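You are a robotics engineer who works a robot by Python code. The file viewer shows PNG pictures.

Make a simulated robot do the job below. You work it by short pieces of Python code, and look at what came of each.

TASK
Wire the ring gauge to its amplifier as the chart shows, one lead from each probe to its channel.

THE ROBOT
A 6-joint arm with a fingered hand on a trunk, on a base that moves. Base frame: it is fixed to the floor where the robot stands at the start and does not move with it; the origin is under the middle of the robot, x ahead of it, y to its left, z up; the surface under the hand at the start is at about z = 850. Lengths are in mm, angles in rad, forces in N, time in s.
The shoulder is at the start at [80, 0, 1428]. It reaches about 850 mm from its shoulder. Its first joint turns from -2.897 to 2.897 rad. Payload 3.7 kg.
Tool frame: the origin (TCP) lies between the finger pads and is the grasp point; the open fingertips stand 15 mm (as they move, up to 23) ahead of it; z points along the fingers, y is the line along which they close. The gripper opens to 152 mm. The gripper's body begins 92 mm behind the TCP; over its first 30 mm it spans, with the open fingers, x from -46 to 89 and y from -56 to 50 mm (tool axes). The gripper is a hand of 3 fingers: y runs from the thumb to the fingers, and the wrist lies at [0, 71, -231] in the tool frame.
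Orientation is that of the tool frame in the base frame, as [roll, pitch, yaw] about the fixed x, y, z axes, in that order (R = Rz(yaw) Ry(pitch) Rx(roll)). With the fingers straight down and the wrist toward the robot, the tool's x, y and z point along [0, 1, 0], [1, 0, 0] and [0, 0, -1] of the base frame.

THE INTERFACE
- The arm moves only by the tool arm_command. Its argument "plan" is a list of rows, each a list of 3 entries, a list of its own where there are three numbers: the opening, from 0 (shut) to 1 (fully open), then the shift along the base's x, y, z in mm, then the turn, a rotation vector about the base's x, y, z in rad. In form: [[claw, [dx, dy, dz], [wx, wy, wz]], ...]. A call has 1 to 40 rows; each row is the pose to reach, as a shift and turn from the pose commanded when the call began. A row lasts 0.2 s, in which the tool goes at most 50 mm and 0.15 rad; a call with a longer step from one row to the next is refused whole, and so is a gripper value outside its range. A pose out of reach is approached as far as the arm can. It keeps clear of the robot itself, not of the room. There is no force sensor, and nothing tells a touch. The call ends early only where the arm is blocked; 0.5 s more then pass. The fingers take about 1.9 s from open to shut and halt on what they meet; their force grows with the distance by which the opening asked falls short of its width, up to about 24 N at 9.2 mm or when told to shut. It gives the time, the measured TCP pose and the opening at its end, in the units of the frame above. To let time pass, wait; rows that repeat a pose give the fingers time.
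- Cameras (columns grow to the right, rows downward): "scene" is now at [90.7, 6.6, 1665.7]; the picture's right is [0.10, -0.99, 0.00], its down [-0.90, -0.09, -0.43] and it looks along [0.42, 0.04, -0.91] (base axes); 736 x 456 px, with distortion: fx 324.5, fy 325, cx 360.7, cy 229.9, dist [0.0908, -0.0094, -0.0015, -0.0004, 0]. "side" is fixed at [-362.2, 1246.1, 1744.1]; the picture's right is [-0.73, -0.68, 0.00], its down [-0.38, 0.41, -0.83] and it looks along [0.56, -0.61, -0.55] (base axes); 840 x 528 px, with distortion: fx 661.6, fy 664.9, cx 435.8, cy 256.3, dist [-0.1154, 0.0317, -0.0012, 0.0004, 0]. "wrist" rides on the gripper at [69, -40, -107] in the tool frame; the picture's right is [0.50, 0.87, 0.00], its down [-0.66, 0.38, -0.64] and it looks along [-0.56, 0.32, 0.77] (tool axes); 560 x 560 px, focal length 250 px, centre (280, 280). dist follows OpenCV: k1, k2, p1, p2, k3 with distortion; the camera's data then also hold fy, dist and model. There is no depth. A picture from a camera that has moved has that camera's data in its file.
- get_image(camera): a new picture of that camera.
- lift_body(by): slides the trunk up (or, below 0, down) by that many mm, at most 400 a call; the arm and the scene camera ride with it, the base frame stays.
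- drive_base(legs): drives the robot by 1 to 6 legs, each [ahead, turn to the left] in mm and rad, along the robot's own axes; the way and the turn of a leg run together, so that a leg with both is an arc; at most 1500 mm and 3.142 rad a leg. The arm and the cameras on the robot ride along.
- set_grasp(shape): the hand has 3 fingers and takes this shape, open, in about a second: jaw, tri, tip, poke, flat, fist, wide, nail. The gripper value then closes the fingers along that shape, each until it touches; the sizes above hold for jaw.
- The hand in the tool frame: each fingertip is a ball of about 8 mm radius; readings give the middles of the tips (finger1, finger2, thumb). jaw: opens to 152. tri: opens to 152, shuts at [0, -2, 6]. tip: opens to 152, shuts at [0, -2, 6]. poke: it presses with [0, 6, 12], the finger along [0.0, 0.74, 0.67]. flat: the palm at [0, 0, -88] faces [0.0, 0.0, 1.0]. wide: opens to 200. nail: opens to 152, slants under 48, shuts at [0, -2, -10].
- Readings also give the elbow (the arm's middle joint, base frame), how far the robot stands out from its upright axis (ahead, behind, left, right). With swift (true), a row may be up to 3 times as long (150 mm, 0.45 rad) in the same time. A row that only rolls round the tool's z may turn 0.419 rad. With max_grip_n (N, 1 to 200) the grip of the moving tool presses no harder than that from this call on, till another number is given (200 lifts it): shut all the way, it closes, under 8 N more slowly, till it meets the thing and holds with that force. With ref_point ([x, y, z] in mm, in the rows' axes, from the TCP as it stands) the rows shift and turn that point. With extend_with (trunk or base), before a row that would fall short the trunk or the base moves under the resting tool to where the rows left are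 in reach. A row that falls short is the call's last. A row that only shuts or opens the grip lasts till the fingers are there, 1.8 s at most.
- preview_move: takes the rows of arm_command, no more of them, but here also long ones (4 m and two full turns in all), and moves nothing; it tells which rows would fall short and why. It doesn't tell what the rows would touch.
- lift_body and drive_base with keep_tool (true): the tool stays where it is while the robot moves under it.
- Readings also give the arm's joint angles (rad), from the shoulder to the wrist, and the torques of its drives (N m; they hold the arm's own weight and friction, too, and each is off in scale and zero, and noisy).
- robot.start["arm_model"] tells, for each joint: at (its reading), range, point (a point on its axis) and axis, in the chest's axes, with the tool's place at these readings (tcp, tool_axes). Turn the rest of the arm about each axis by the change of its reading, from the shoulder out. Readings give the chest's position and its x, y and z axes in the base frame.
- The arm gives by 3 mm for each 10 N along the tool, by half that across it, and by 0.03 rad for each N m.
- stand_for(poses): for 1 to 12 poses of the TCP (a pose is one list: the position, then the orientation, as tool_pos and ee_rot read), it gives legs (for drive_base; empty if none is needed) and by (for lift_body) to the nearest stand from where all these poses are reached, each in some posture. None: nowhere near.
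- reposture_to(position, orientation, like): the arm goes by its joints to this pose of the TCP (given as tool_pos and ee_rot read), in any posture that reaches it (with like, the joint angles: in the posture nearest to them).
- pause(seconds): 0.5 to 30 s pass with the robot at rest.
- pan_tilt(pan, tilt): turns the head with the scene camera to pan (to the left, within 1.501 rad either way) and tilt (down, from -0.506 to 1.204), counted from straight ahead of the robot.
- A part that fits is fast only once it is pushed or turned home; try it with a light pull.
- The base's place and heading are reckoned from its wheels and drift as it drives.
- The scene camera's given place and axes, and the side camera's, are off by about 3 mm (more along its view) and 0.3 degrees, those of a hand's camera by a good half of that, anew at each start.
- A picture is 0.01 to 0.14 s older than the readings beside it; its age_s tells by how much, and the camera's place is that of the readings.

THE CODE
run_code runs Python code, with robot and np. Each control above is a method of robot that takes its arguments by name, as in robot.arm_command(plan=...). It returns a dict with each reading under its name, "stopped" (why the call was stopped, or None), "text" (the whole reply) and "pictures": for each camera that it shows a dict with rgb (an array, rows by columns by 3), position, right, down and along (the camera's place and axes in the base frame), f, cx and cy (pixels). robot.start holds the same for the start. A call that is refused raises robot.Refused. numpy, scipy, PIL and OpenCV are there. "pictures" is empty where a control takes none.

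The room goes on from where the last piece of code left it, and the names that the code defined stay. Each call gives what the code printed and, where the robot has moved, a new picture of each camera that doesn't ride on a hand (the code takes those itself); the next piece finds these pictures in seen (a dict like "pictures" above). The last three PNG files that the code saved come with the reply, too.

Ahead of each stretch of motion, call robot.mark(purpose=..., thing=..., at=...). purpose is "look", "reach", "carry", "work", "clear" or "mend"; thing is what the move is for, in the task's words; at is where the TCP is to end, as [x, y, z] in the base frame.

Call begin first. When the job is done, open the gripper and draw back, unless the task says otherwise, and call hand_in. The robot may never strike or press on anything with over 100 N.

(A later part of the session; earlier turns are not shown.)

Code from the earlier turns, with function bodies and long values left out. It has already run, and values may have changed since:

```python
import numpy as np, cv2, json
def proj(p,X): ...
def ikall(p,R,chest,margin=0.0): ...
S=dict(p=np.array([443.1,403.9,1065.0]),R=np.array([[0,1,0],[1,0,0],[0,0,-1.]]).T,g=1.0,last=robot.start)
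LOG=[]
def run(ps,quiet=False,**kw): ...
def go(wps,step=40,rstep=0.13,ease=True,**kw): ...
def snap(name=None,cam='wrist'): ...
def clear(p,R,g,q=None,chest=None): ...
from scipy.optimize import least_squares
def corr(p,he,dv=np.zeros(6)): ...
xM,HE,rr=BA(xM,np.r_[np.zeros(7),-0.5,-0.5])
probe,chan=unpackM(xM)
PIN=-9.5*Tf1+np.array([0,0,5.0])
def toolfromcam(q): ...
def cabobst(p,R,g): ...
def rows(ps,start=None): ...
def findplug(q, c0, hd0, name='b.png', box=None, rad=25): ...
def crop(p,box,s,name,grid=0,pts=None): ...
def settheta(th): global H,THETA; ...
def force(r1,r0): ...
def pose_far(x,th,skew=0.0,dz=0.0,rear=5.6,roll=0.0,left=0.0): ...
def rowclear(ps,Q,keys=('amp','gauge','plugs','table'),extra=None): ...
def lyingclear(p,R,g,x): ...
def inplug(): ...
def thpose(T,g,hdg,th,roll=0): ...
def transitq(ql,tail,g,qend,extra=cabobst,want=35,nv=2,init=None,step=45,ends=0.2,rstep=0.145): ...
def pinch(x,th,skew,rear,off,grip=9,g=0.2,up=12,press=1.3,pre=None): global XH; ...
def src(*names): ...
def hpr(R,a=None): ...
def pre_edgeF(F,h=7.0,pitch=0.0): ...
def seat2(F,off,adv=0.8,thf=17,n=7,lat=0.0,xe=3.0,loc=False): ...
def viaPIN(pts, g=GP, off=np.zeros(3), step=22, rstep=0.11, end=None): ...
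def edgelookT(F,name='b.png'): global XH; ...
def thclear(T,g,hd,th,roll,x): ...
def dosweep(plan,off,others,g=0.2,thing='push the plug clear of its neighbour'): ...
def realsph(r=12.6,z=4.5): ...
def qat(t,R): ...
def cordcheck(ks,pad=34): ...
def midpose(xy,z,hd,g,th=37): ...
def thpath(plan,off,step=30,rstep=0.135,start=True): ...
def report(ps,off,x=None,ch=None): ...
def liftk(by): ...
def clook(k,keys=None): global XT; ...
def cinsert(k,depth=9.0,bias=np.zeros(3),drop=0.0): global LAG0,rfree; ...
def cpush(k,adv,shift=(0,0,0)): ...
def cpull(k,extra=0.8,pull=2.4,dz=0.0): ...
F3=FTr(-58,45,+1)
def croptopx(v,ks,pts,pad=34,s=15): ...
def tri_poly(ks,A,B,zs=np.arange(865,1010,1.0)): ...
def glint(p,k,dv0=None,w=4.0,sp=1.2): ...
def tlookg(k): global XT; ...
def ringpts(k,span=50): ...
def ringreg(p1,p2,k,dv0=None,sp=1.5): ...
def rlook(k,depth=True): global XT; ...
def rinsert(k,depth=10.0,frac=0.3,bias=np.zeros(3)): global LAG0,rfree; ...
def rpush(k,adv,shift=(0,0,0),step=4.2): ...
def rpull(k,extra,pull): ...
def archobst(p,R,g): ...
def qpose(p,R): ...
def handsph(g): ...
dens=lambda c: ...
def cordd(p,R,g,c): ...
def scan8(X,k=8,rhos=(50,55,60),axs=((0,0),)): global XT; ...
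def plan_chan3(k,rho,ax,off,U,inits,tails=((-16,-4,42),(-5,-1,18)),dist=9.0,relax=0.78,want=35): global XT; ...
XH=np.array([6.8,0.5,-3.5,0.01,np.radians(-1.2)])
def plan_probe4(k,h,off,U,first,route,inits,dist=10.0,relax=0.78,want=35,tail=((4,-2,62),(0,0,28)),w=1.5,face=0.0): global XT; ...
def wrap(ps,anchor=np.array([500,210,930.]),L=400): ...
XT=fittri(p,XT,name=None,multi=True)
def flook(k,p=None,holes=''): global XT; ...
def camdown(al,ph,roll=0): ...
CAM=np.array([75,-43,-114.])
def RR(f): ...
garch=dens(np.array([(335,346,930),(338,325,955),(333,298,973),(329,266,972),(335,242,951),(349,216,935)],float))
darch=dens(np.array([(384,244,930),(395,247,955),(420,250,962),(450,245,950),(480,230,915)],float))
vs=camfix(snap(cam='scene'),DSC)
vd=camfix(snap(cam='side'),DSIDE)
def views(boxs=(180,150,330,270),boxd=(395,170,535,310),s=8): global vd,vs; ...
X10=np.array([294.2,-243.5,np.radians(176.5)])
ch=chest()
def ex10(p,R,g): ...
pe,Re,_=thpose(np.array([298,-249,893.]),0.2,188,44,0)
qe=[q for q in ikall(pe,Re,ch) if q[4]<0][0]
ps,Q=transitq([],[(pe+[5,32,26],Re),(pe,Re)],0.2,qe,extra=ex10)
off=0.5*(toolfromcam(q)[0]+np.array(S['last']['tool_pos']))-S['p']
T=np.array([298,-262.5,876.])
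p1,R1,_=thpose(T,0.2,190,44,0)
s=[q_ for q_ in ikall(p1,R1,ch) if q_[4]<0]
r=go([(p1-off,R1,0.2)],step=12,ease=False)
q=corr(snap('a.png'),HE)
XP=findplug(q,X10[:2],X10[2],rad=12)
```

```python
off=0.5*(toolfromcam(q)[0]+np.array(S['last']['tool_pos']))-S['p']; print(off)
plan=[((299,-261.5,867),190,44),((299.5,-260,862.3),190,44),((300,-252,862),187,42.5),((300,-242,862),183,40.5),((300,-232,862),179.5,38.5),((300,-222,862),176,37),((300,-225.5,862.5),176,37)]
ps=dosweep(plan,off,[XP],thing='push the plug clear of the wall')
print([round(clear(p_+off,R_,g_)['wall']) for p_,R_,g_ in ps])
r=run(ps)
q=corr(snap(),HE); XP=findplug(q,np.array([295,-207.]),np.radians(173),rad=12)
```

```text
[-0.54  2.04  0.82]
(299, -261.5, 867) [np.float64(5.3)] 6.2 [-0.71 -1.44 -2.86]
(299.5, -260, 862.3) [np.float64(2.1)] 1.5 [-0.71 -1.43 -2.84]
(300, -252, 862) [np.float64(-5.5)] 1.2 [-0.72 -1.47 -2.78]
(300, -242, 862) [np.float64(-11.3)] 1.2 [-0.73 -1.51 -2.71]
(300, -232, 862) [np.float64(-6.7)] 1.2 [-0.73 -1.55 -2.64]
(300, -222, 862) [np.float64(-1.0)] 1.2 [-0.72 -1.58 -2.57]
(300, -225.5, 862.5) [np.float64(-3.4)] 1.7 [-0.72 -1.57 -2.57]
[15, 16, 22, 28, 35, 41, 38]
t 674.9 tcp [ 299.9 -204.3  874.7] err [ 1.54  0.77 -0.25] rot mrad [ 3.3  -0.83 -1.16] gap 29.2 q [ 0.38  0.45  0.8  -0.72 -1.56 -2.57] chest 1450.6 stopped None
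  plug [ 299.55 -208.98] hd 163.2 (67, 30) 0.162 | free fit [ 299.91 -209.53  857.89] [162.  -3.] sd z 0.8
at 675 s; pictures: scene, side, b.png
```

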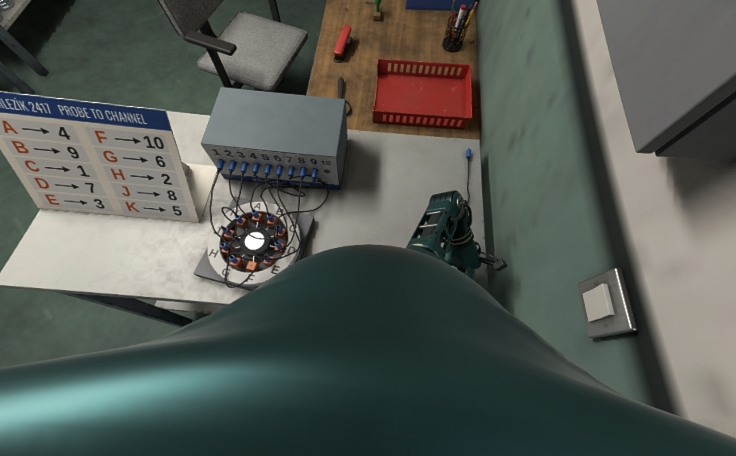

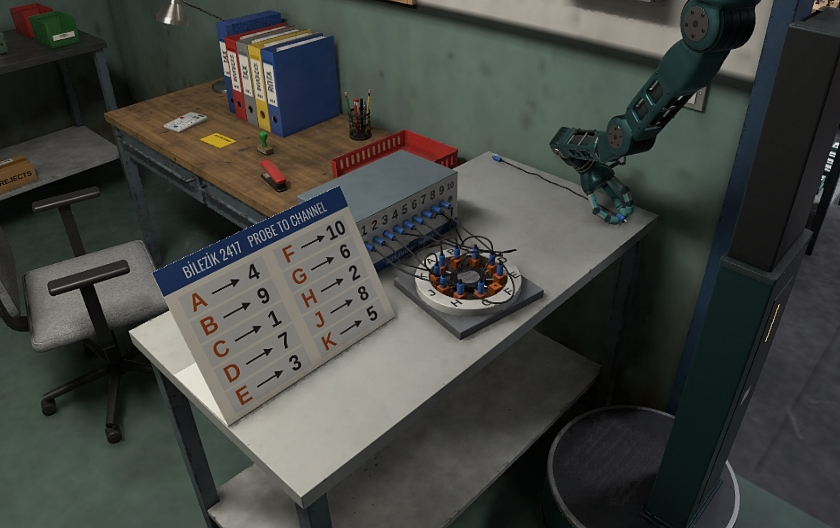

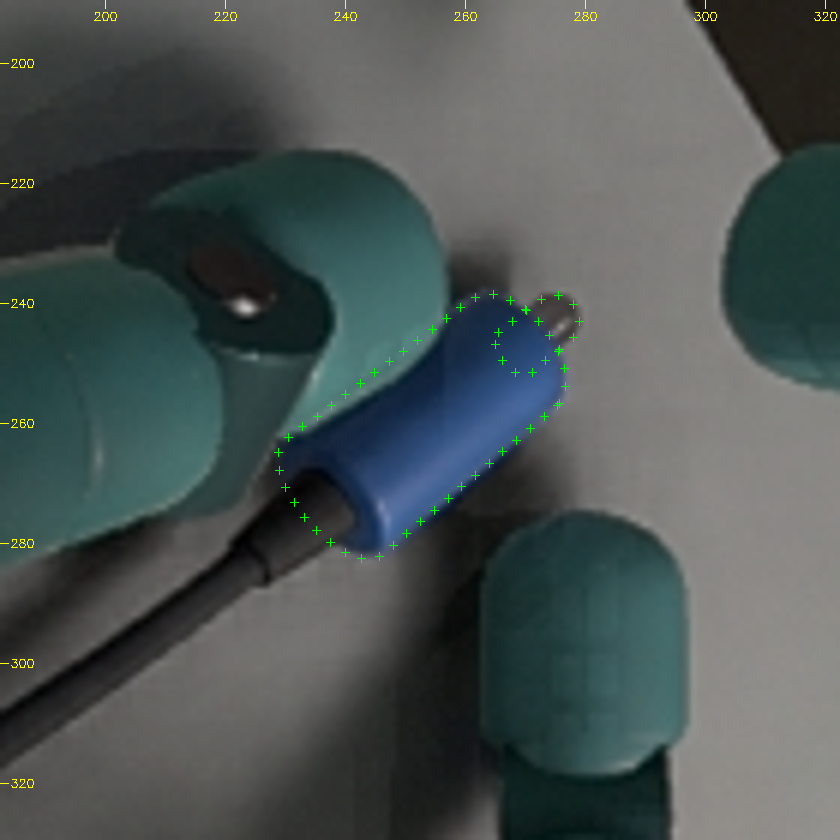

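```python
print(S['last']['fingertips'], toolfromcam(q)[0]-S['p'], np.array(S['last']['tool_pos'])-S['p'])
for th in (37,39):
    settheta(th)
    for sk in (0,2,4):
        pg,Rg=pose_far(XP,th,sk,0,9.7); s=[q_ for q_ in ikall(pg,Rg,ch) if q_[4]<0]
        if s: print(th,sk,pg,'wall',round(clear(pg,Rg,0.2,s[0],ch)['wall'],1),np.round(s[0],2),round(lyingclear(pg,Rg,0.2,XP),1))
        else: print(th,sk,None)
settheta(37)
print(F3)
```

```text
[[20.5, 12.0, 5.4], [-21.0, 12.8, 5.7], [-0.3, -23.6, 6.1]] [0.54 0.25 0.01] [ 1.54  0.77 -0.25]
37 0 [ 301.2  -209.48  870.4 ] wall 20.2 [ 0.46  0.64  0.41 -0.67 -1.49 -2.34] 5.0
37 2 [ 301.19 -209.54  870.4 ] wall 21.6 [ 0.45  0.61  0.48 -0.68 -1.51 -2.38] 4.9
37 4 [ 301.17 -209.6   870.4 ] wall 23.1 [ 0.44  0.58  0.54 -0.69 -1.51 -2.41] 4.8
39 0 [ 300.85 -209.37  870.33] wall 21.3 [ 0.47  0.55  0.61 -0.66 -1.55 -2.39] 5.0
39 2 [ 300.83 -209.44  870.33] wall 22.6 [ 0.46  0.53  0.65 -0.67 -1.55 -2.42] 4.9
39 4 [ 300.81 -209.51  870.33] wall 24.0 [ 0.44  0.51  0.69 -0.68 -1.55 -2.45] 4.8
{'E': array([237. , -58. , 850.2]), 'A': array([0., 1., 0.]), 'U': array([-0.71,  0.  ,  0.71])}
at 675 s; pictures: none, as the robot has not moved
```

```python
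XP=np.array([299.7,-209.15,np.radians(162.8)])
off=np.array([0.7,0.2,-0.35])
pinch(XP,38,2,9.7,off,grip=8,g=0.2,up=9,press=2.4)
```

```text
t 677.4 tcp [ 301.  -208.8  876.7] err [ 0.55  1.07 -0.61] rot mrad [ 0.88  0.36 -0.3 ] gap 21.3 q [ 0.46  0.54  0.66 -0.67 -1.58 -2.44] chest 1450.6 stopped None
[[10.3, 6.1, 3.7], [-14.7, 8.0, 4.8], [-0.2, -15.7, 4.2]]
  plug [ 3.73  0.06 -2.47] [-0.82  0.01] (56, 10) 0.071 | at tip plane: t -12.6 s 0.1 from rear 7.5 tilt to z 38.0
  along, up [3.7 2.5]
at 677 s; pictures: scene, side, c.png, b.png
```

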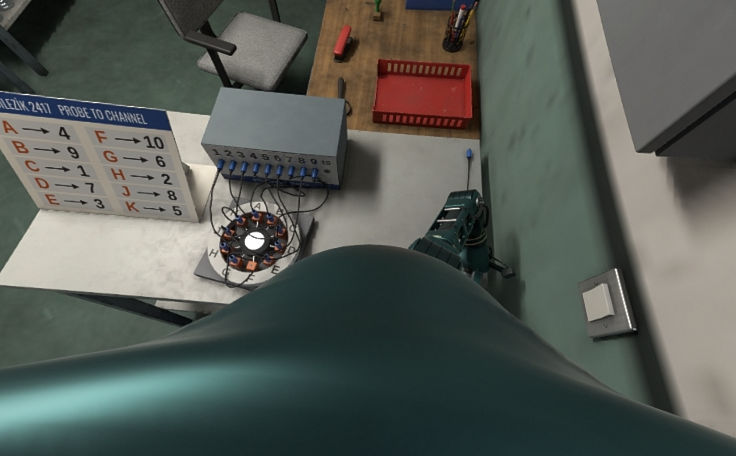

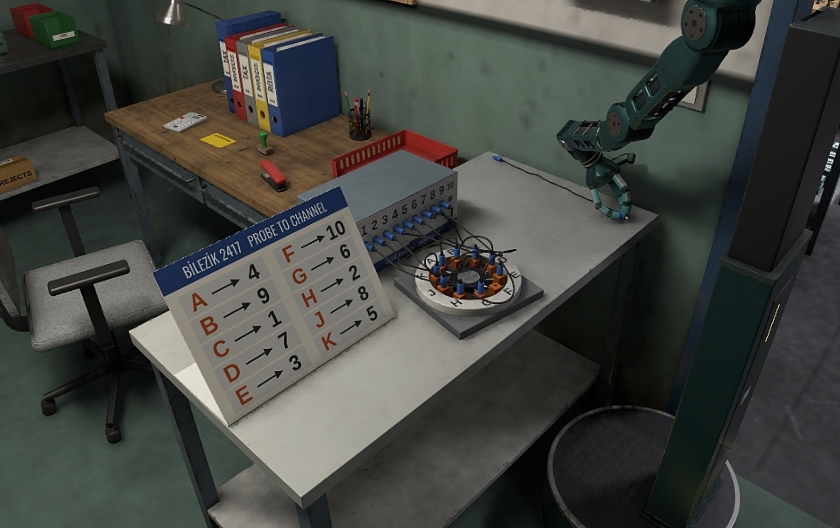

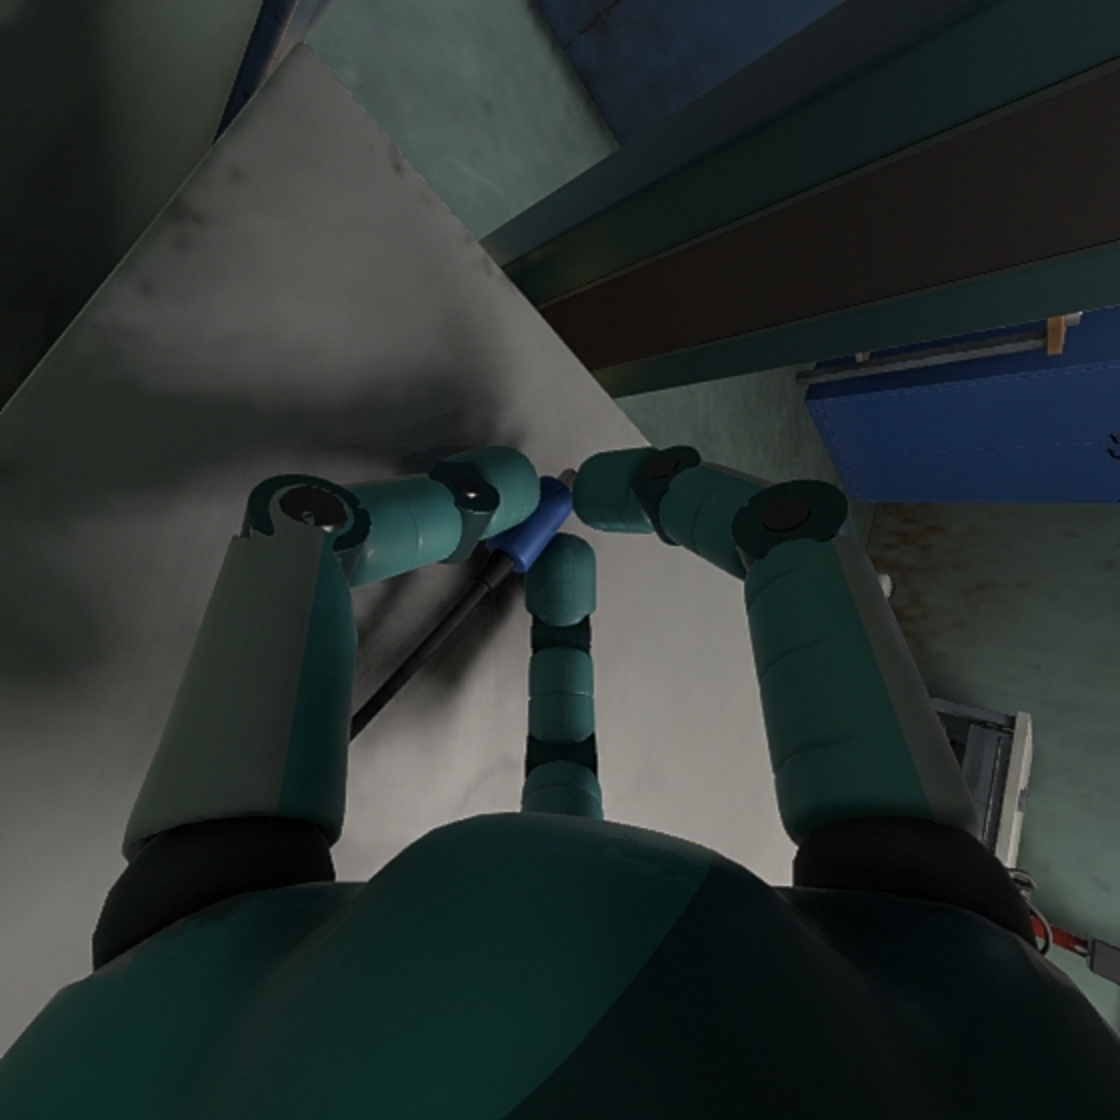

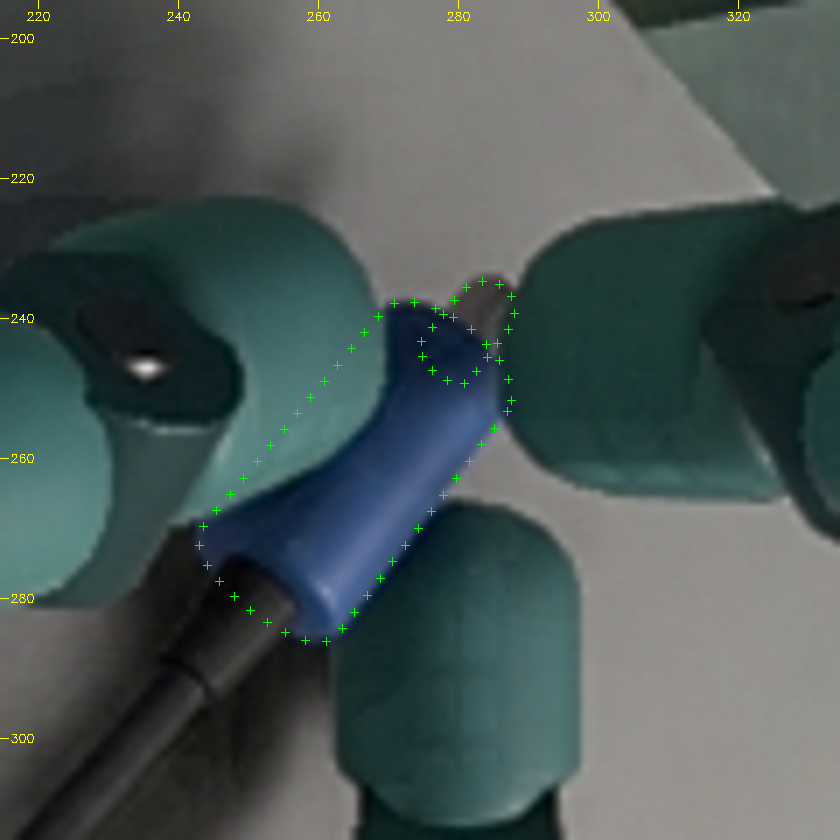

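```python
print(hpr(S['R']),S['p']+S['R']@PIN)
end=pre_edgeF(F3,6,0); print(end[0]+end[1]@PIN,hpr(end[1]))
offc=np.array([1.5,.6,0])
ps=viaPIN([((289,-162,879),158,0,7),((272,-117,884),148,0,17),((256,-86,882),134,0,28),((243,-67,878),119,0,35),((233,-54,873),105,0,40)],off=offc,end=end,rstep=0.125)
report(ps,offc)
print(robot.preview_move(plan=rows(ps))['text'].split('\n')[0])
```

```text
(np.float64(164.80000000000004), np.float64(1.8177433872188322e-15), np.float64(3.0948954744099122e-15)) [ 302.3  -210.37  866.75]
[226.2  -45.08 861.  ] (np.float64(90.57711016210263), np.float64(0.5861581252453328), np.float64(44.99709399469492))
[ 296. -212.  871.] 164 0.06 {'table': 10.2}  [ 0.74 -0.65 -1.63 -2.45]
[ 289. -192.  876.] 161 0.06 {}  [ 0.88 -0.59 -1.72 -2.48]
[ 282. -171.  879.] 158 0.06 {}  [ 1.   -0.52 -1.79 -2.49]
[ 274. -151.  881.] 154 0.06 {}  [ 1.11 -0.45 -1.86 -2.49]
[ 266. -130.  882.] 149 0.06 {}  [ 1.2  -0.35 -1.91 -2.47]
[ 258. -115.  881.] 144 0.06 {}  [ 1.27 -0.26 -1.94 -2.45]
[ 251. -102.  879.] 138 0.06 {}  [ 1.33 -0.18 -1.95 -2.42]
[245. -91. 877.] 133 0.06 {'table': 14.2}  [ 1.39 -0.1  -1.95 -2.39]
[239. -81. 875.] 126 0.06 {'table': 10.8}  [ 1.44 -0.03 -1.95 -2.35]
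[233. -73. 872.] 120 0.06 {'table': 7.1}  [ 1.49  0.03 -1.94 -2.32]
[228. -65. 870.] 113 0.06 {'table': 7.4}  [ 1.54  0.09 -1.92 -2.29]
[223. -58. 867.] 107 0.06 {'table': 8.0}  [ 1.58  0.13 -1.89 -2.26]
[220. -51. 863.] 100 0.06 {'table': 6.8}  [ 1.61  0.18 -1.85 -2.25]
[217. -46. 856.] 94 0.06 {'table': 5.8}  [ 1.63  0.22 -1.8  -2.25]
[216. -44. 853.] 91 0.06 {'table': 5.9}  [ 1.63  0.24 -1.77 -2.25]
every row is in reach
at 677 s; pictures: scene, side
```

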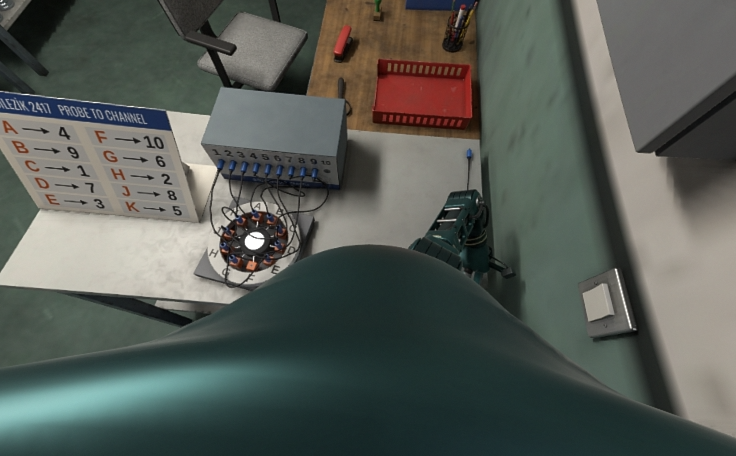

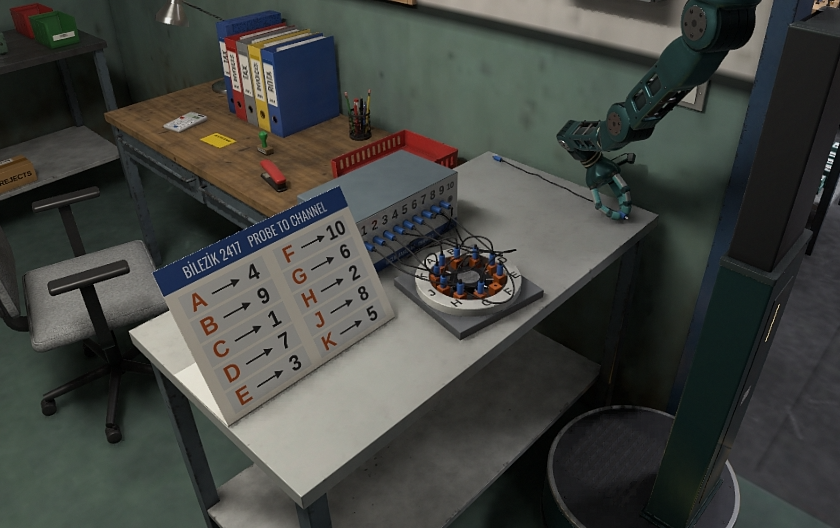

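```python
robot.mark(purpose='carry',thing='plug of the lead F–10',at=end[0].tolist())
r=run(ps)
q,o=edgelookT(F3)
```

```text
t 680.8 tcp [218.3 -43.4 868.7] err [1.09 0.37 0.25] rot mrad [-2.68 -0.56 -1.65] gap 17.4 q [ 1.27 -0.22  1.64  0.24 -1.77 -2.25] chest 1450.6 stopped None
  plug [ 4.73 -0.34 -3.26] [-0.61  7.58] (29, 35) 0.082 | at tip plane: t -15.0 s -0.3 from rear 5.0 tilt to z 45.6
[[9.6, 5.8, 4.3], [-13.0, 7.9, 4.8], [0.5, -15.3, 5.2]] [4.3 3.9]
plug centre rel edge: along 17.5 up 13.4 lat -1.2 axis up 7.4 lat 0.1 tcp-cmd [1.13 0.49 1.6 ] reading-cmd [1.09 0.37 0.25]
at 681 s; pictures: scene, side, b.png, a.png
```

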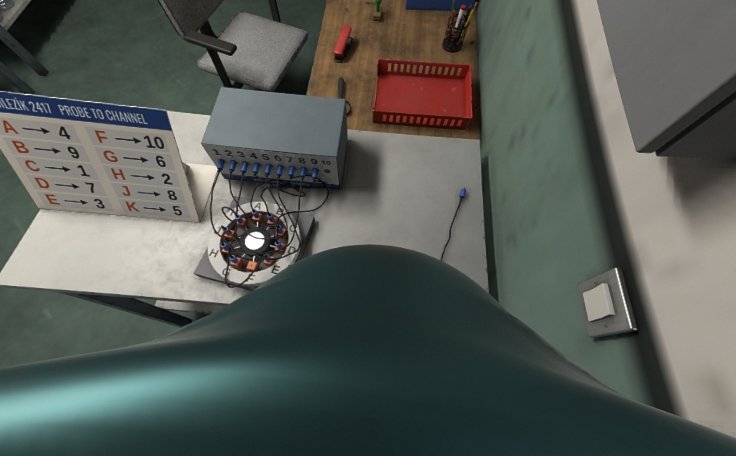

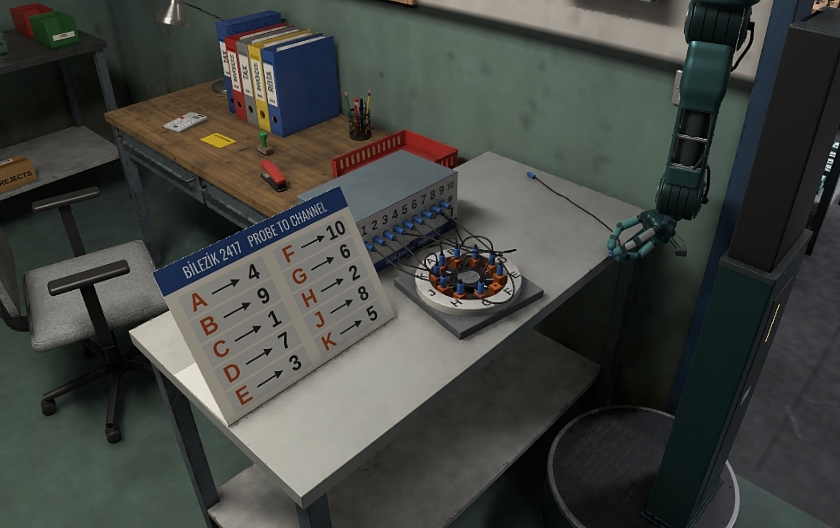

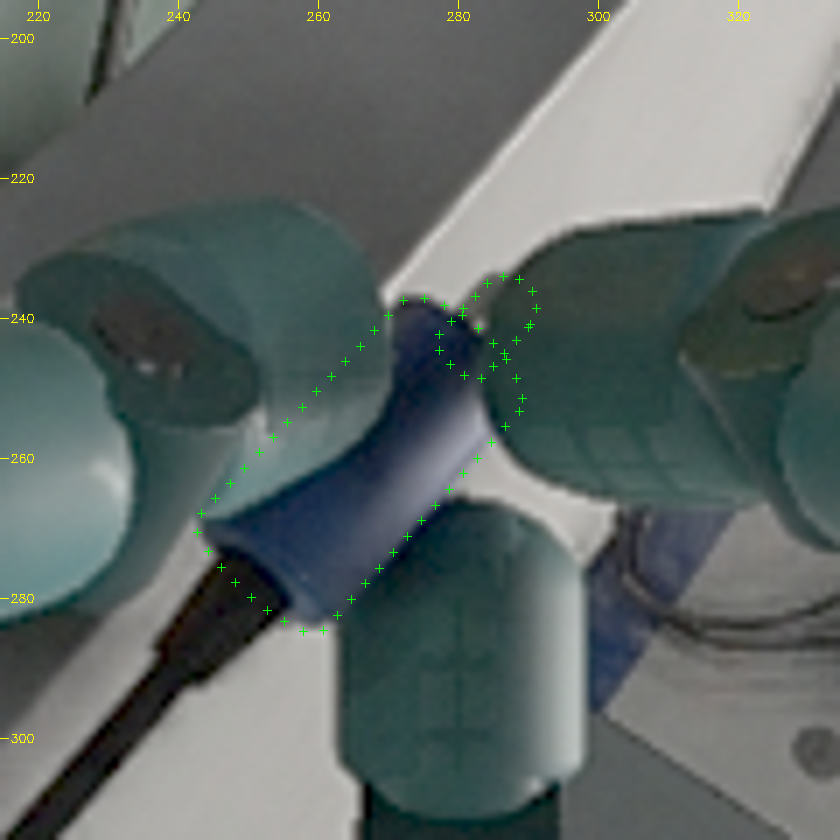

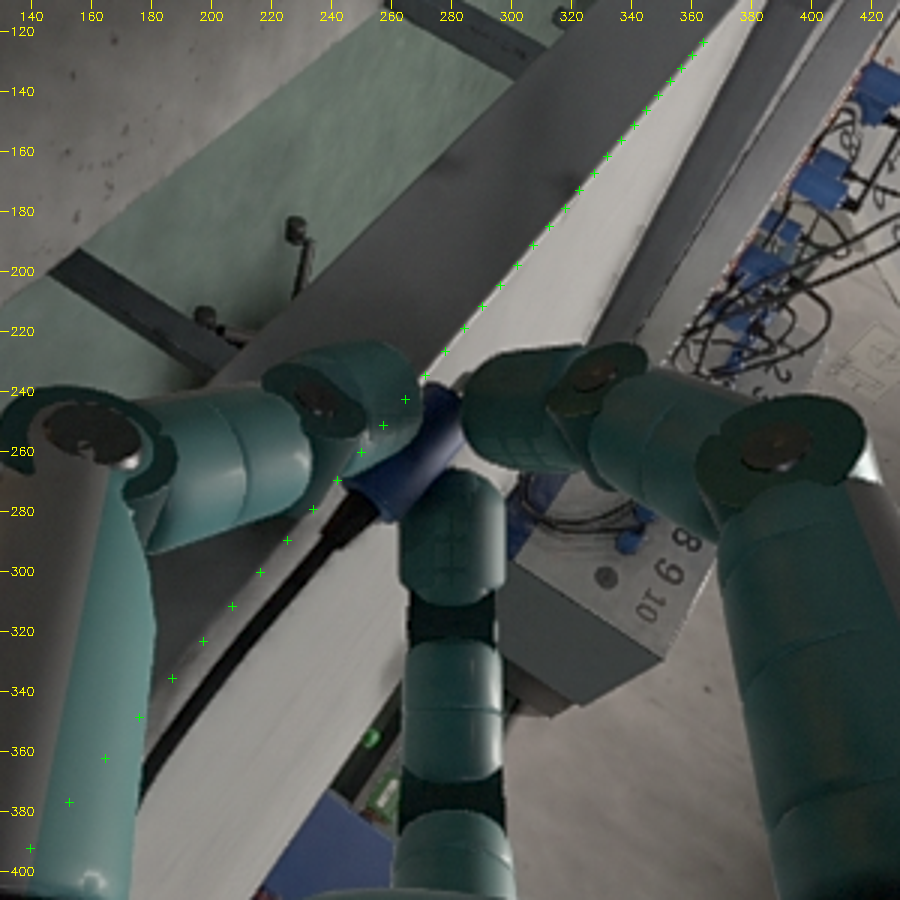

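```python
XH[4]=np.radians(2); print(inplug())
o=seat2(F3,np.array([1,0,-0.3]),adv=0.8,thf=21,n=7,lat=0.3)
print(XT)
```

```text
(np.float64(4.616933956788137), np.float64(3.4183702978049637))
t 681.7 tcp [222.7 -44.1 865.6] err [1.06 0.41 1.19] rot mrad [ 3.75  1.75 -2.22] gap 17.4 q [ 1.25 -0.21  1.6   0.24 -1.76 -2.23] chest 1450.0 stopped None
  off [ 1.   0.  -0.3] -> [ 1.57 -0.14  1.32] use [1.61 0.   0.84]
t 683.2 tcp [229.8 -46.9 855.3] err [ 0.89  0.03 -0.12] rot mrad [ 3.13 -1.01 -0.05] gap 15.6 q [ 1.15  0.02  1.17  0.26 -1.78 -2.35] chest 1450.0 stopped None
[[11.6, 6.9, 5.0], [-13.3, 7.9, 6.1], [0.0, -14.4, 4.9]]
  tripod centre [-1.9   0.65] (tips [-1.14  0.05] ) from rear 10.3 tilt to f1 22.2 side 0.7 tip [ 6.45  5.12 28.15] [17, 29, 7] mad 0.13 score 45 rim res -0.13
  tripod centre [-1.66  0.65] (tips [-1.14  0.05] ) from rear 10.5 tilt to f1 22.2 side 0.2 tip [ 6.51  5.25 27.93] [17, 22, 5] mad 0.13 score 38 rim res -0.05
  plug [17.5  7.  -1.9] tips [[20.1, 20.6, -0.7], [13.6, 0.5, -14.1], [12.6, 1.2, 11.9]] tcp-cmd [ 1.59 -0.45  2.04] [[11.6, 6.9, 5.0], [-13.3, 7.9, 6.1], [0.0, -14.4, 4.9]]
[-1.66  0.65 10.53  0.36  0.2 ]
at 683 s; pictures: scene, side, b.png
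```

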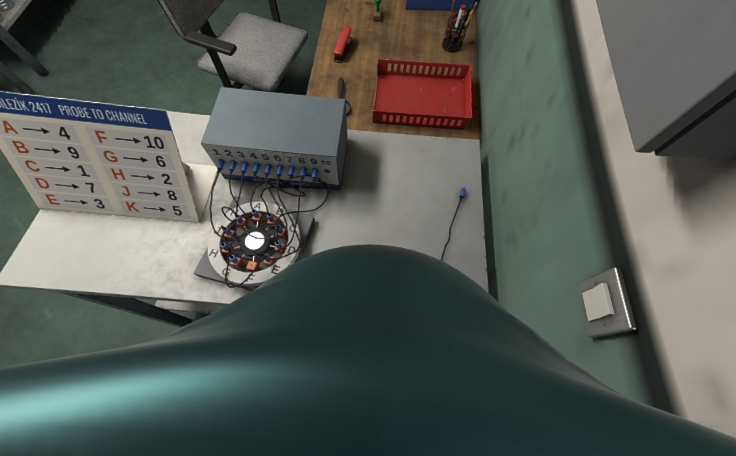

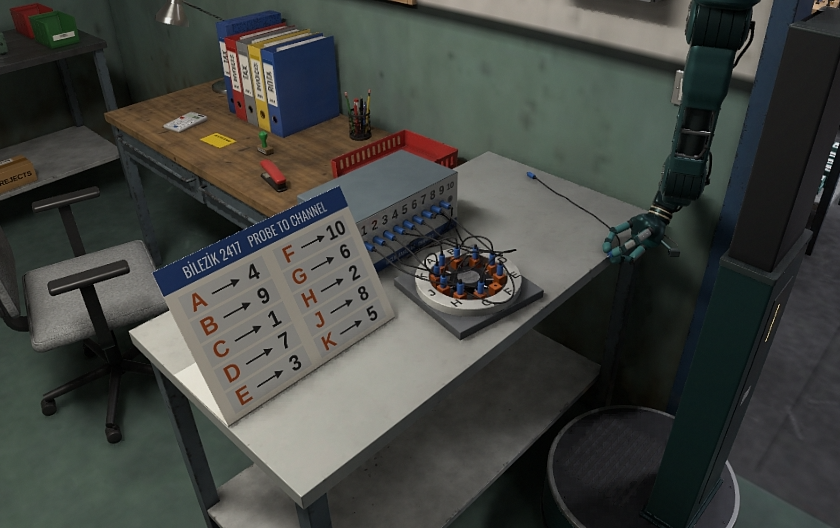

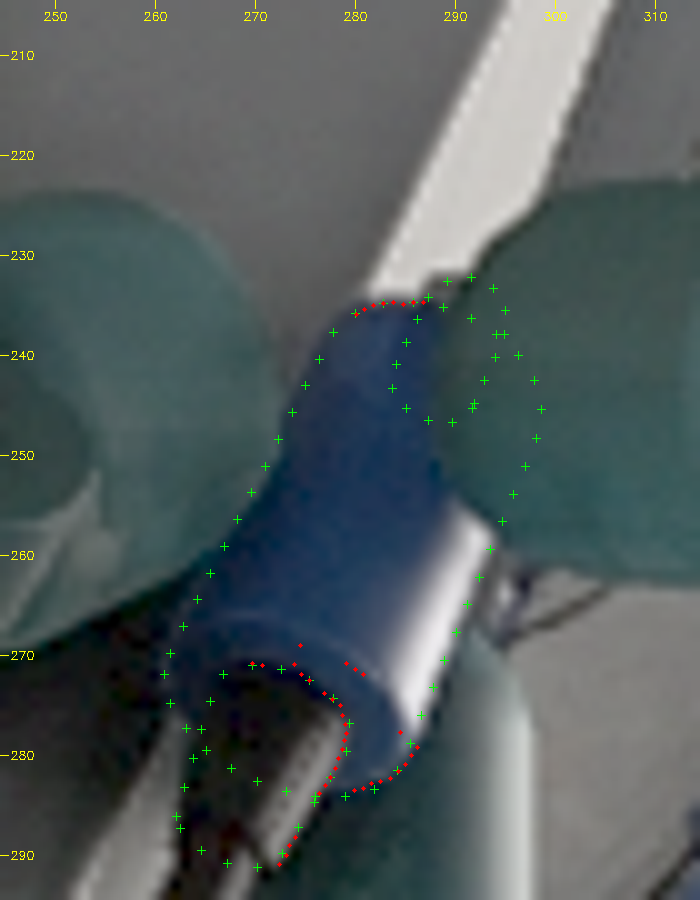

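```python
XT0=XT.copy()
views(boxs=(200,160,340,295),boxd=(400,190,535,315),s=8)
p=snap(); im=np.clip((p['rgb'].astype(float)/255)**0.8*255,0,255).astype(np.uint8); p2=dict(p); p2['rgb']=im; crop(p2,(290,110,450,270),7,'c.png',20)
print(garch); print(darch); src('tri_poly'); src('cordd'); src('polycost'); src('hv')
```

```text
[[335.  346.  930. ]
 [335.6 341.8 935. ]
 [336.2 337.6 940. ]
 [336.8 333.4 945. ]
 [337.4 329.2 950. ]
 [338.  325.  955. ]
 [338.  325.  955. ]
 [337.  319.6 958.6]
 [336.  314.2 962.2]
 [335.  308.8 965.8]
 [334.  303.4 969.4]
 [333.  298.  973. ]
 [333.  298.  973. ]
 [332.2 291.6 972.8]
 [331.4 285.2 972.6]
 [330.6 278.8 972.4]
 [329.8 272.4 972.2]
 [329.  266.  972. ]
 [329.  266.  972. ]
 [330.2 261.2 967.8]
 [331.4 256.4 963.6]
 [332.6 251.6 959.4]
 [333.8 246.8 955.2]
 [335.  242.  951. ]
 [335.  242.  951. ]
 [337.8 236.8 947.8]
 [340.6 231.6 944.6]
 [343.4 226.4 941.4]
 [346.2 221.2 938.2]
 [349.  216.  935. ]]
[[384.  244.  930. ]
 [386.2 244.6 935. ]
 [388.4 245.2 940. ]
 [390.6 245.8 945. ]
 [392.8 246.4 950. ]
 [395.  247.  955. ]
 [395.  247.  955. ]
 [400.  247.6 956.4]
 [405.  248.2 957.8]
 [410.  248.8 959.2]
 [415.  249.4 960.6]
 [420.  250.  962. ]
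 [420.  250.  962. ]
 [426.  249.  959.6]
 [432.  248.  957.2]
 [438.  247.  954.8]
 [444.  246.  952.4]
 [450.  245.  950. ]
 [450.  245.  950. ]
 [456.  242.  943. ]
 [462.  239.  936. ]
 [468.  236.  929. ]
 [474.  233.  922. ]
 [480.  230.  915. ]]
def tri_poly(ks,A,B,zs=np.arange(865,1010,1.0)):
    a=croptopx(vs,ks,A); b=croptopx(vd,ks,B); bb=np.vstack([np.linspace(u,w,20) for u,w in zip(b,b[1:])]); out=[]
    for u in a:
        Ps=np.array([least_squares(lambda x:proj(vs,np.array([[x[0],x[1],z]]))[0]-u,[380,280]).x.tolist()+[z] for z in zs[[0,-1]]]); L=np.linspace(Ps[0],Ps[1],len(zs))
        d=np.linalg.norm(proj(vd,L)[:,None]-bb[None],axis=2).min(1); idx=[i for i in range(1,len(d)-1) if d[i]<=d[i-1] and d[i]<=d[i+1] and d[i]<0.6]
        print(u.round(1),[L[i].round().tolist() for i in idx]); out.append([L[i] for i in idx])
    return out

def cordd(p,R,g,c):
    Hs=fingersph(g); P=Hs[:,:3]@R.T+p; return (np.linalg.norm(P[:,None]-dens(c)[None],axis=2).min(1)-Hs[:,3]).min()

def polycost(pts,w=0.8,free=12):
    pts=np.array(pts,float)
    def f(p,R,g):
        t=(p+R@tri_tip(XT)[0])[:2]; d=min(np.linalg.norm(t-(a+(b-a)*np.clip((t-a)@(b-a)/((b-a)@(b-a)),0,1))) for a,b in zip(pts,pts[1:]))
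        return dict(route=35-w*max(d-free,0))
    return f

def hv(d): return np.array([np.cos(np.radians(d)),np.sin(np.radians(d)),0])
at 683 s; pictures: a.png, b.png, c.png
```

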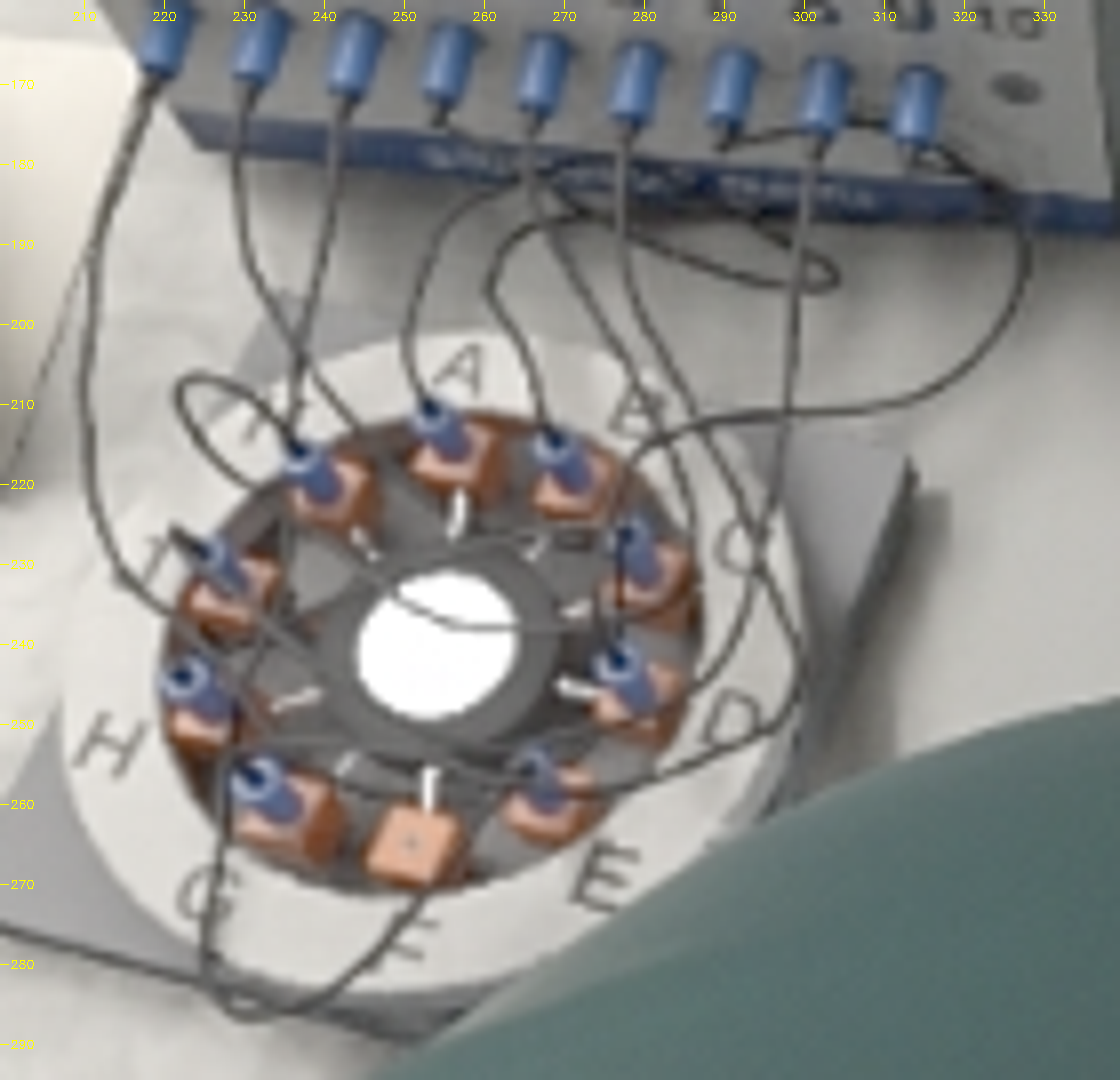

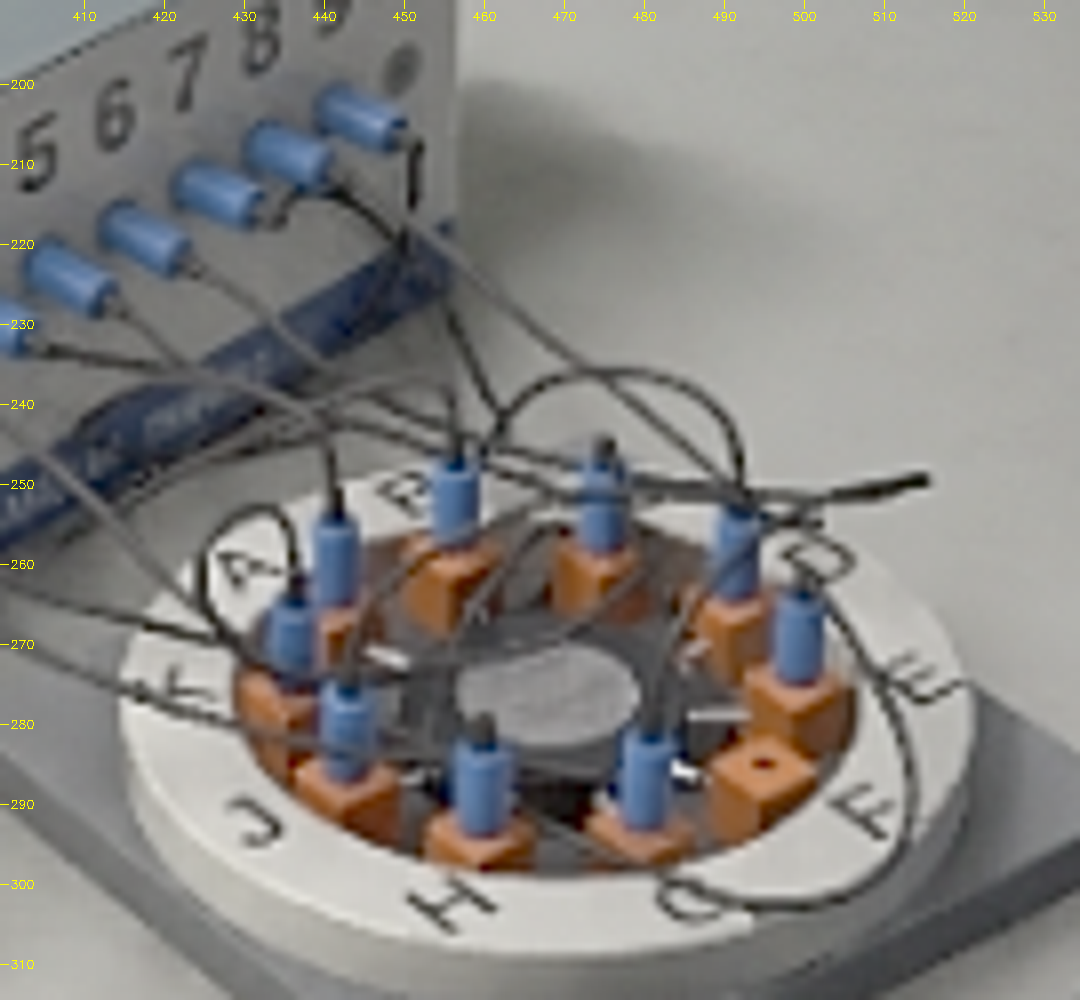

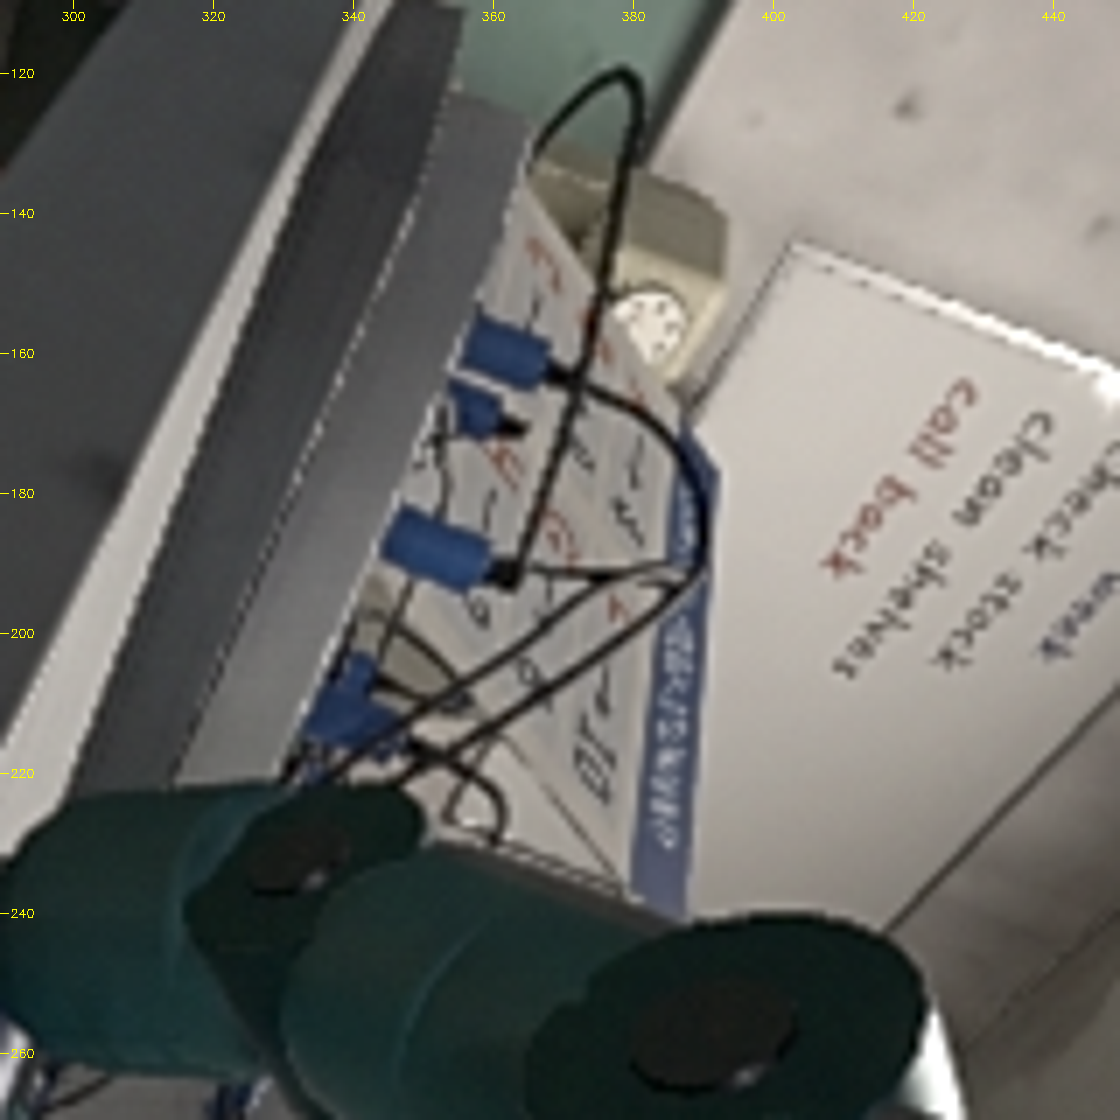

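```python
def tri2(A,B,oa=(200,160),ob=(400,190),s=8,zs=np.arange(865,1010,1.0)):
    a=np.array(A)/s+oa-0.5; b=np.array(B)/s+ob-0.5; bb=np.vstack([np.linspace(u,w,20) for u,w in zip(b,b[1:])]); out=[]
    for u in a:
        Ps=np.array([least_squares(lambda x:proj(vs,np.array([[x[0],x[1],z]]))[0]-u,[380,280]).x.tolist()+[z] for z in zs[[0,-1]]]); L=np.linspace(Ps[0],Ps[1],len(zs))
        d=np.linalg.norm(proj(vd,L)[:,None]-bb[None],axis=2).min(1); idx=[i for i in range(1,len(d)-1) if d[i]<=d[i-1] and d[i]<=d[i+1] and d[i]<0.6]
        print(u.round(1),[L[i].round().tolist() for i in idx]); out.append([L[i] for i in idx])
    return out
print('E'); tri2([(420,895),(400,925),(370,965),(330,998),(280,1018),(240,1017),(212,990),(208,940),(215,880),(222,800)],[(805,575),(840,625),(880,690),(905,750),(912,810),(895,865),(850,897),(780,908),(700,895),(610,850),(540,810)])
print('J'); tri2([(180,535),(240,595),(300,665),(380,735),(470,755),(560,742),(690,690),(745,620),(770,530),(790,400),(805,250)],[(345,680),(365,615),(420,555),(500,515),(600,492),(700,500),(780,520),(820,522),(790,512),(740,495),(680,440),(600,370),(500,285),(400,215),(335,178)])
print('G'); tri2([(250,765),(300,775),(400,795),(500,797),(600,795),(700,762),(770,730),(802,690),(795,630),(755,560),(700,430),(650,330)],[(650,730),(665,670),(700,590),(760,530),(830,498),(900,483),(928,480),(860,492),(750,492),(620,482),(520,450),(400,405),(300,355),(200,275)])
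print(probe['F'],probe['E'],probe['G'])
cordcheck('F')
```

```text
E
[252.  271.4] [[303.0, 286.0, 924.0]]
[249.5 275.1] [[294.0, 291.0, 920.0]]
[245.8 280.1] [[293.0, 315.0, 873.0], [283.0, 299.0, 914.0]]
[240.8 284.2] [[277.0, 317.0, 891.0], [273.0, 310.0, 909.0]]
[234.5 286.8] [[267.0, 325.0, 904.0], [266.0, 324.0, 906.0]]
[229.5 286.6] [[265.0, 336.0, 907.0], [261.0, 328.0, 925.0]]
[226.  283.2] [[274.0, 348.0, 902.0], [264.0, 329.0, 946.0]]
[225.5 277. ] [[290.0, 356.0, 898.0], [274.0, 328.0, 960.0]]
[226.4 269.5] [[310.0, 360.0, 895.0], [289.0, 326.0, 971.0]]
[227.2 259.5] [[335.0, 364.0, 898.0]]
J
[222.  226.4] [[406.0, 381.0, 941.0], [396.0, 369.0, 964.0]]
[229.5 233.9] [[373.0, 340.0, 978.0]]
[237.  242.6] [[353.0, 318.0, 977.0], [348.0, 312.0, 990.0]]
[247.  251.4] [[338.0, 294.0, 966.0], [337.0, 293.0, 969.0]]
[258.2 253.9] [[338.0, 271.0, 954.0]]
[269.5 252.2] [[351.0, 251.0, 938.0]]
[285.8 245.8] [[382.0, 223.0, 911.0], [381.0, 222.0, 914.0]]
[292.6 237. ] [[413.0, 214.0, 898.0], [410.0, 212.0, 904.0]]
[295.8 225.8] [[452.0, 215.0, 885.0], [440.0, 208.0, 911.0]]
[298.2 209.5] [[482.0, 207.0, 924.0]]
[300.1 190.8] [[531.0, 209.0, 938.0]]
G
[230.8 255.1] [[334.0, 341.0, 937.0], [319.0, 320.0, 984.0], [316.0, 315.0, 995.0]]
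[237.  256.4] [[318.0, 306.0, 983.0], [316.0, 304.0, 989.0]]
[249.5 258.9] [[317.0, 279.0, 977.0]]
[262.  259.1] [[323.0, 256.0, 965.0]]
[274.5 258.9] [[331.0, 231.0, 951.0]]
[287.  254.8] [[351.0, 210.0, 931.0]]
[295.8 250.8] [[370.0, 195.0, 914.0]]
[299.8 245.8] [[390.0, 190.0, 900.0]]
[298.9 238.2] [[412.0, 198.0, 895.0]]
[293.9 229.5] [[436.0, 215.0, 896.0]]
[287.  213.2] [[478.0, 240.0, 904.0]]
[280.8 200.8] [[507.0, 260.0, 918.0]]
[327.01 303.11 895.77] [346.05 264.26 895.77] [334.43 345.73 895.77]
at 683 s; pictures: a.png, b.png
```

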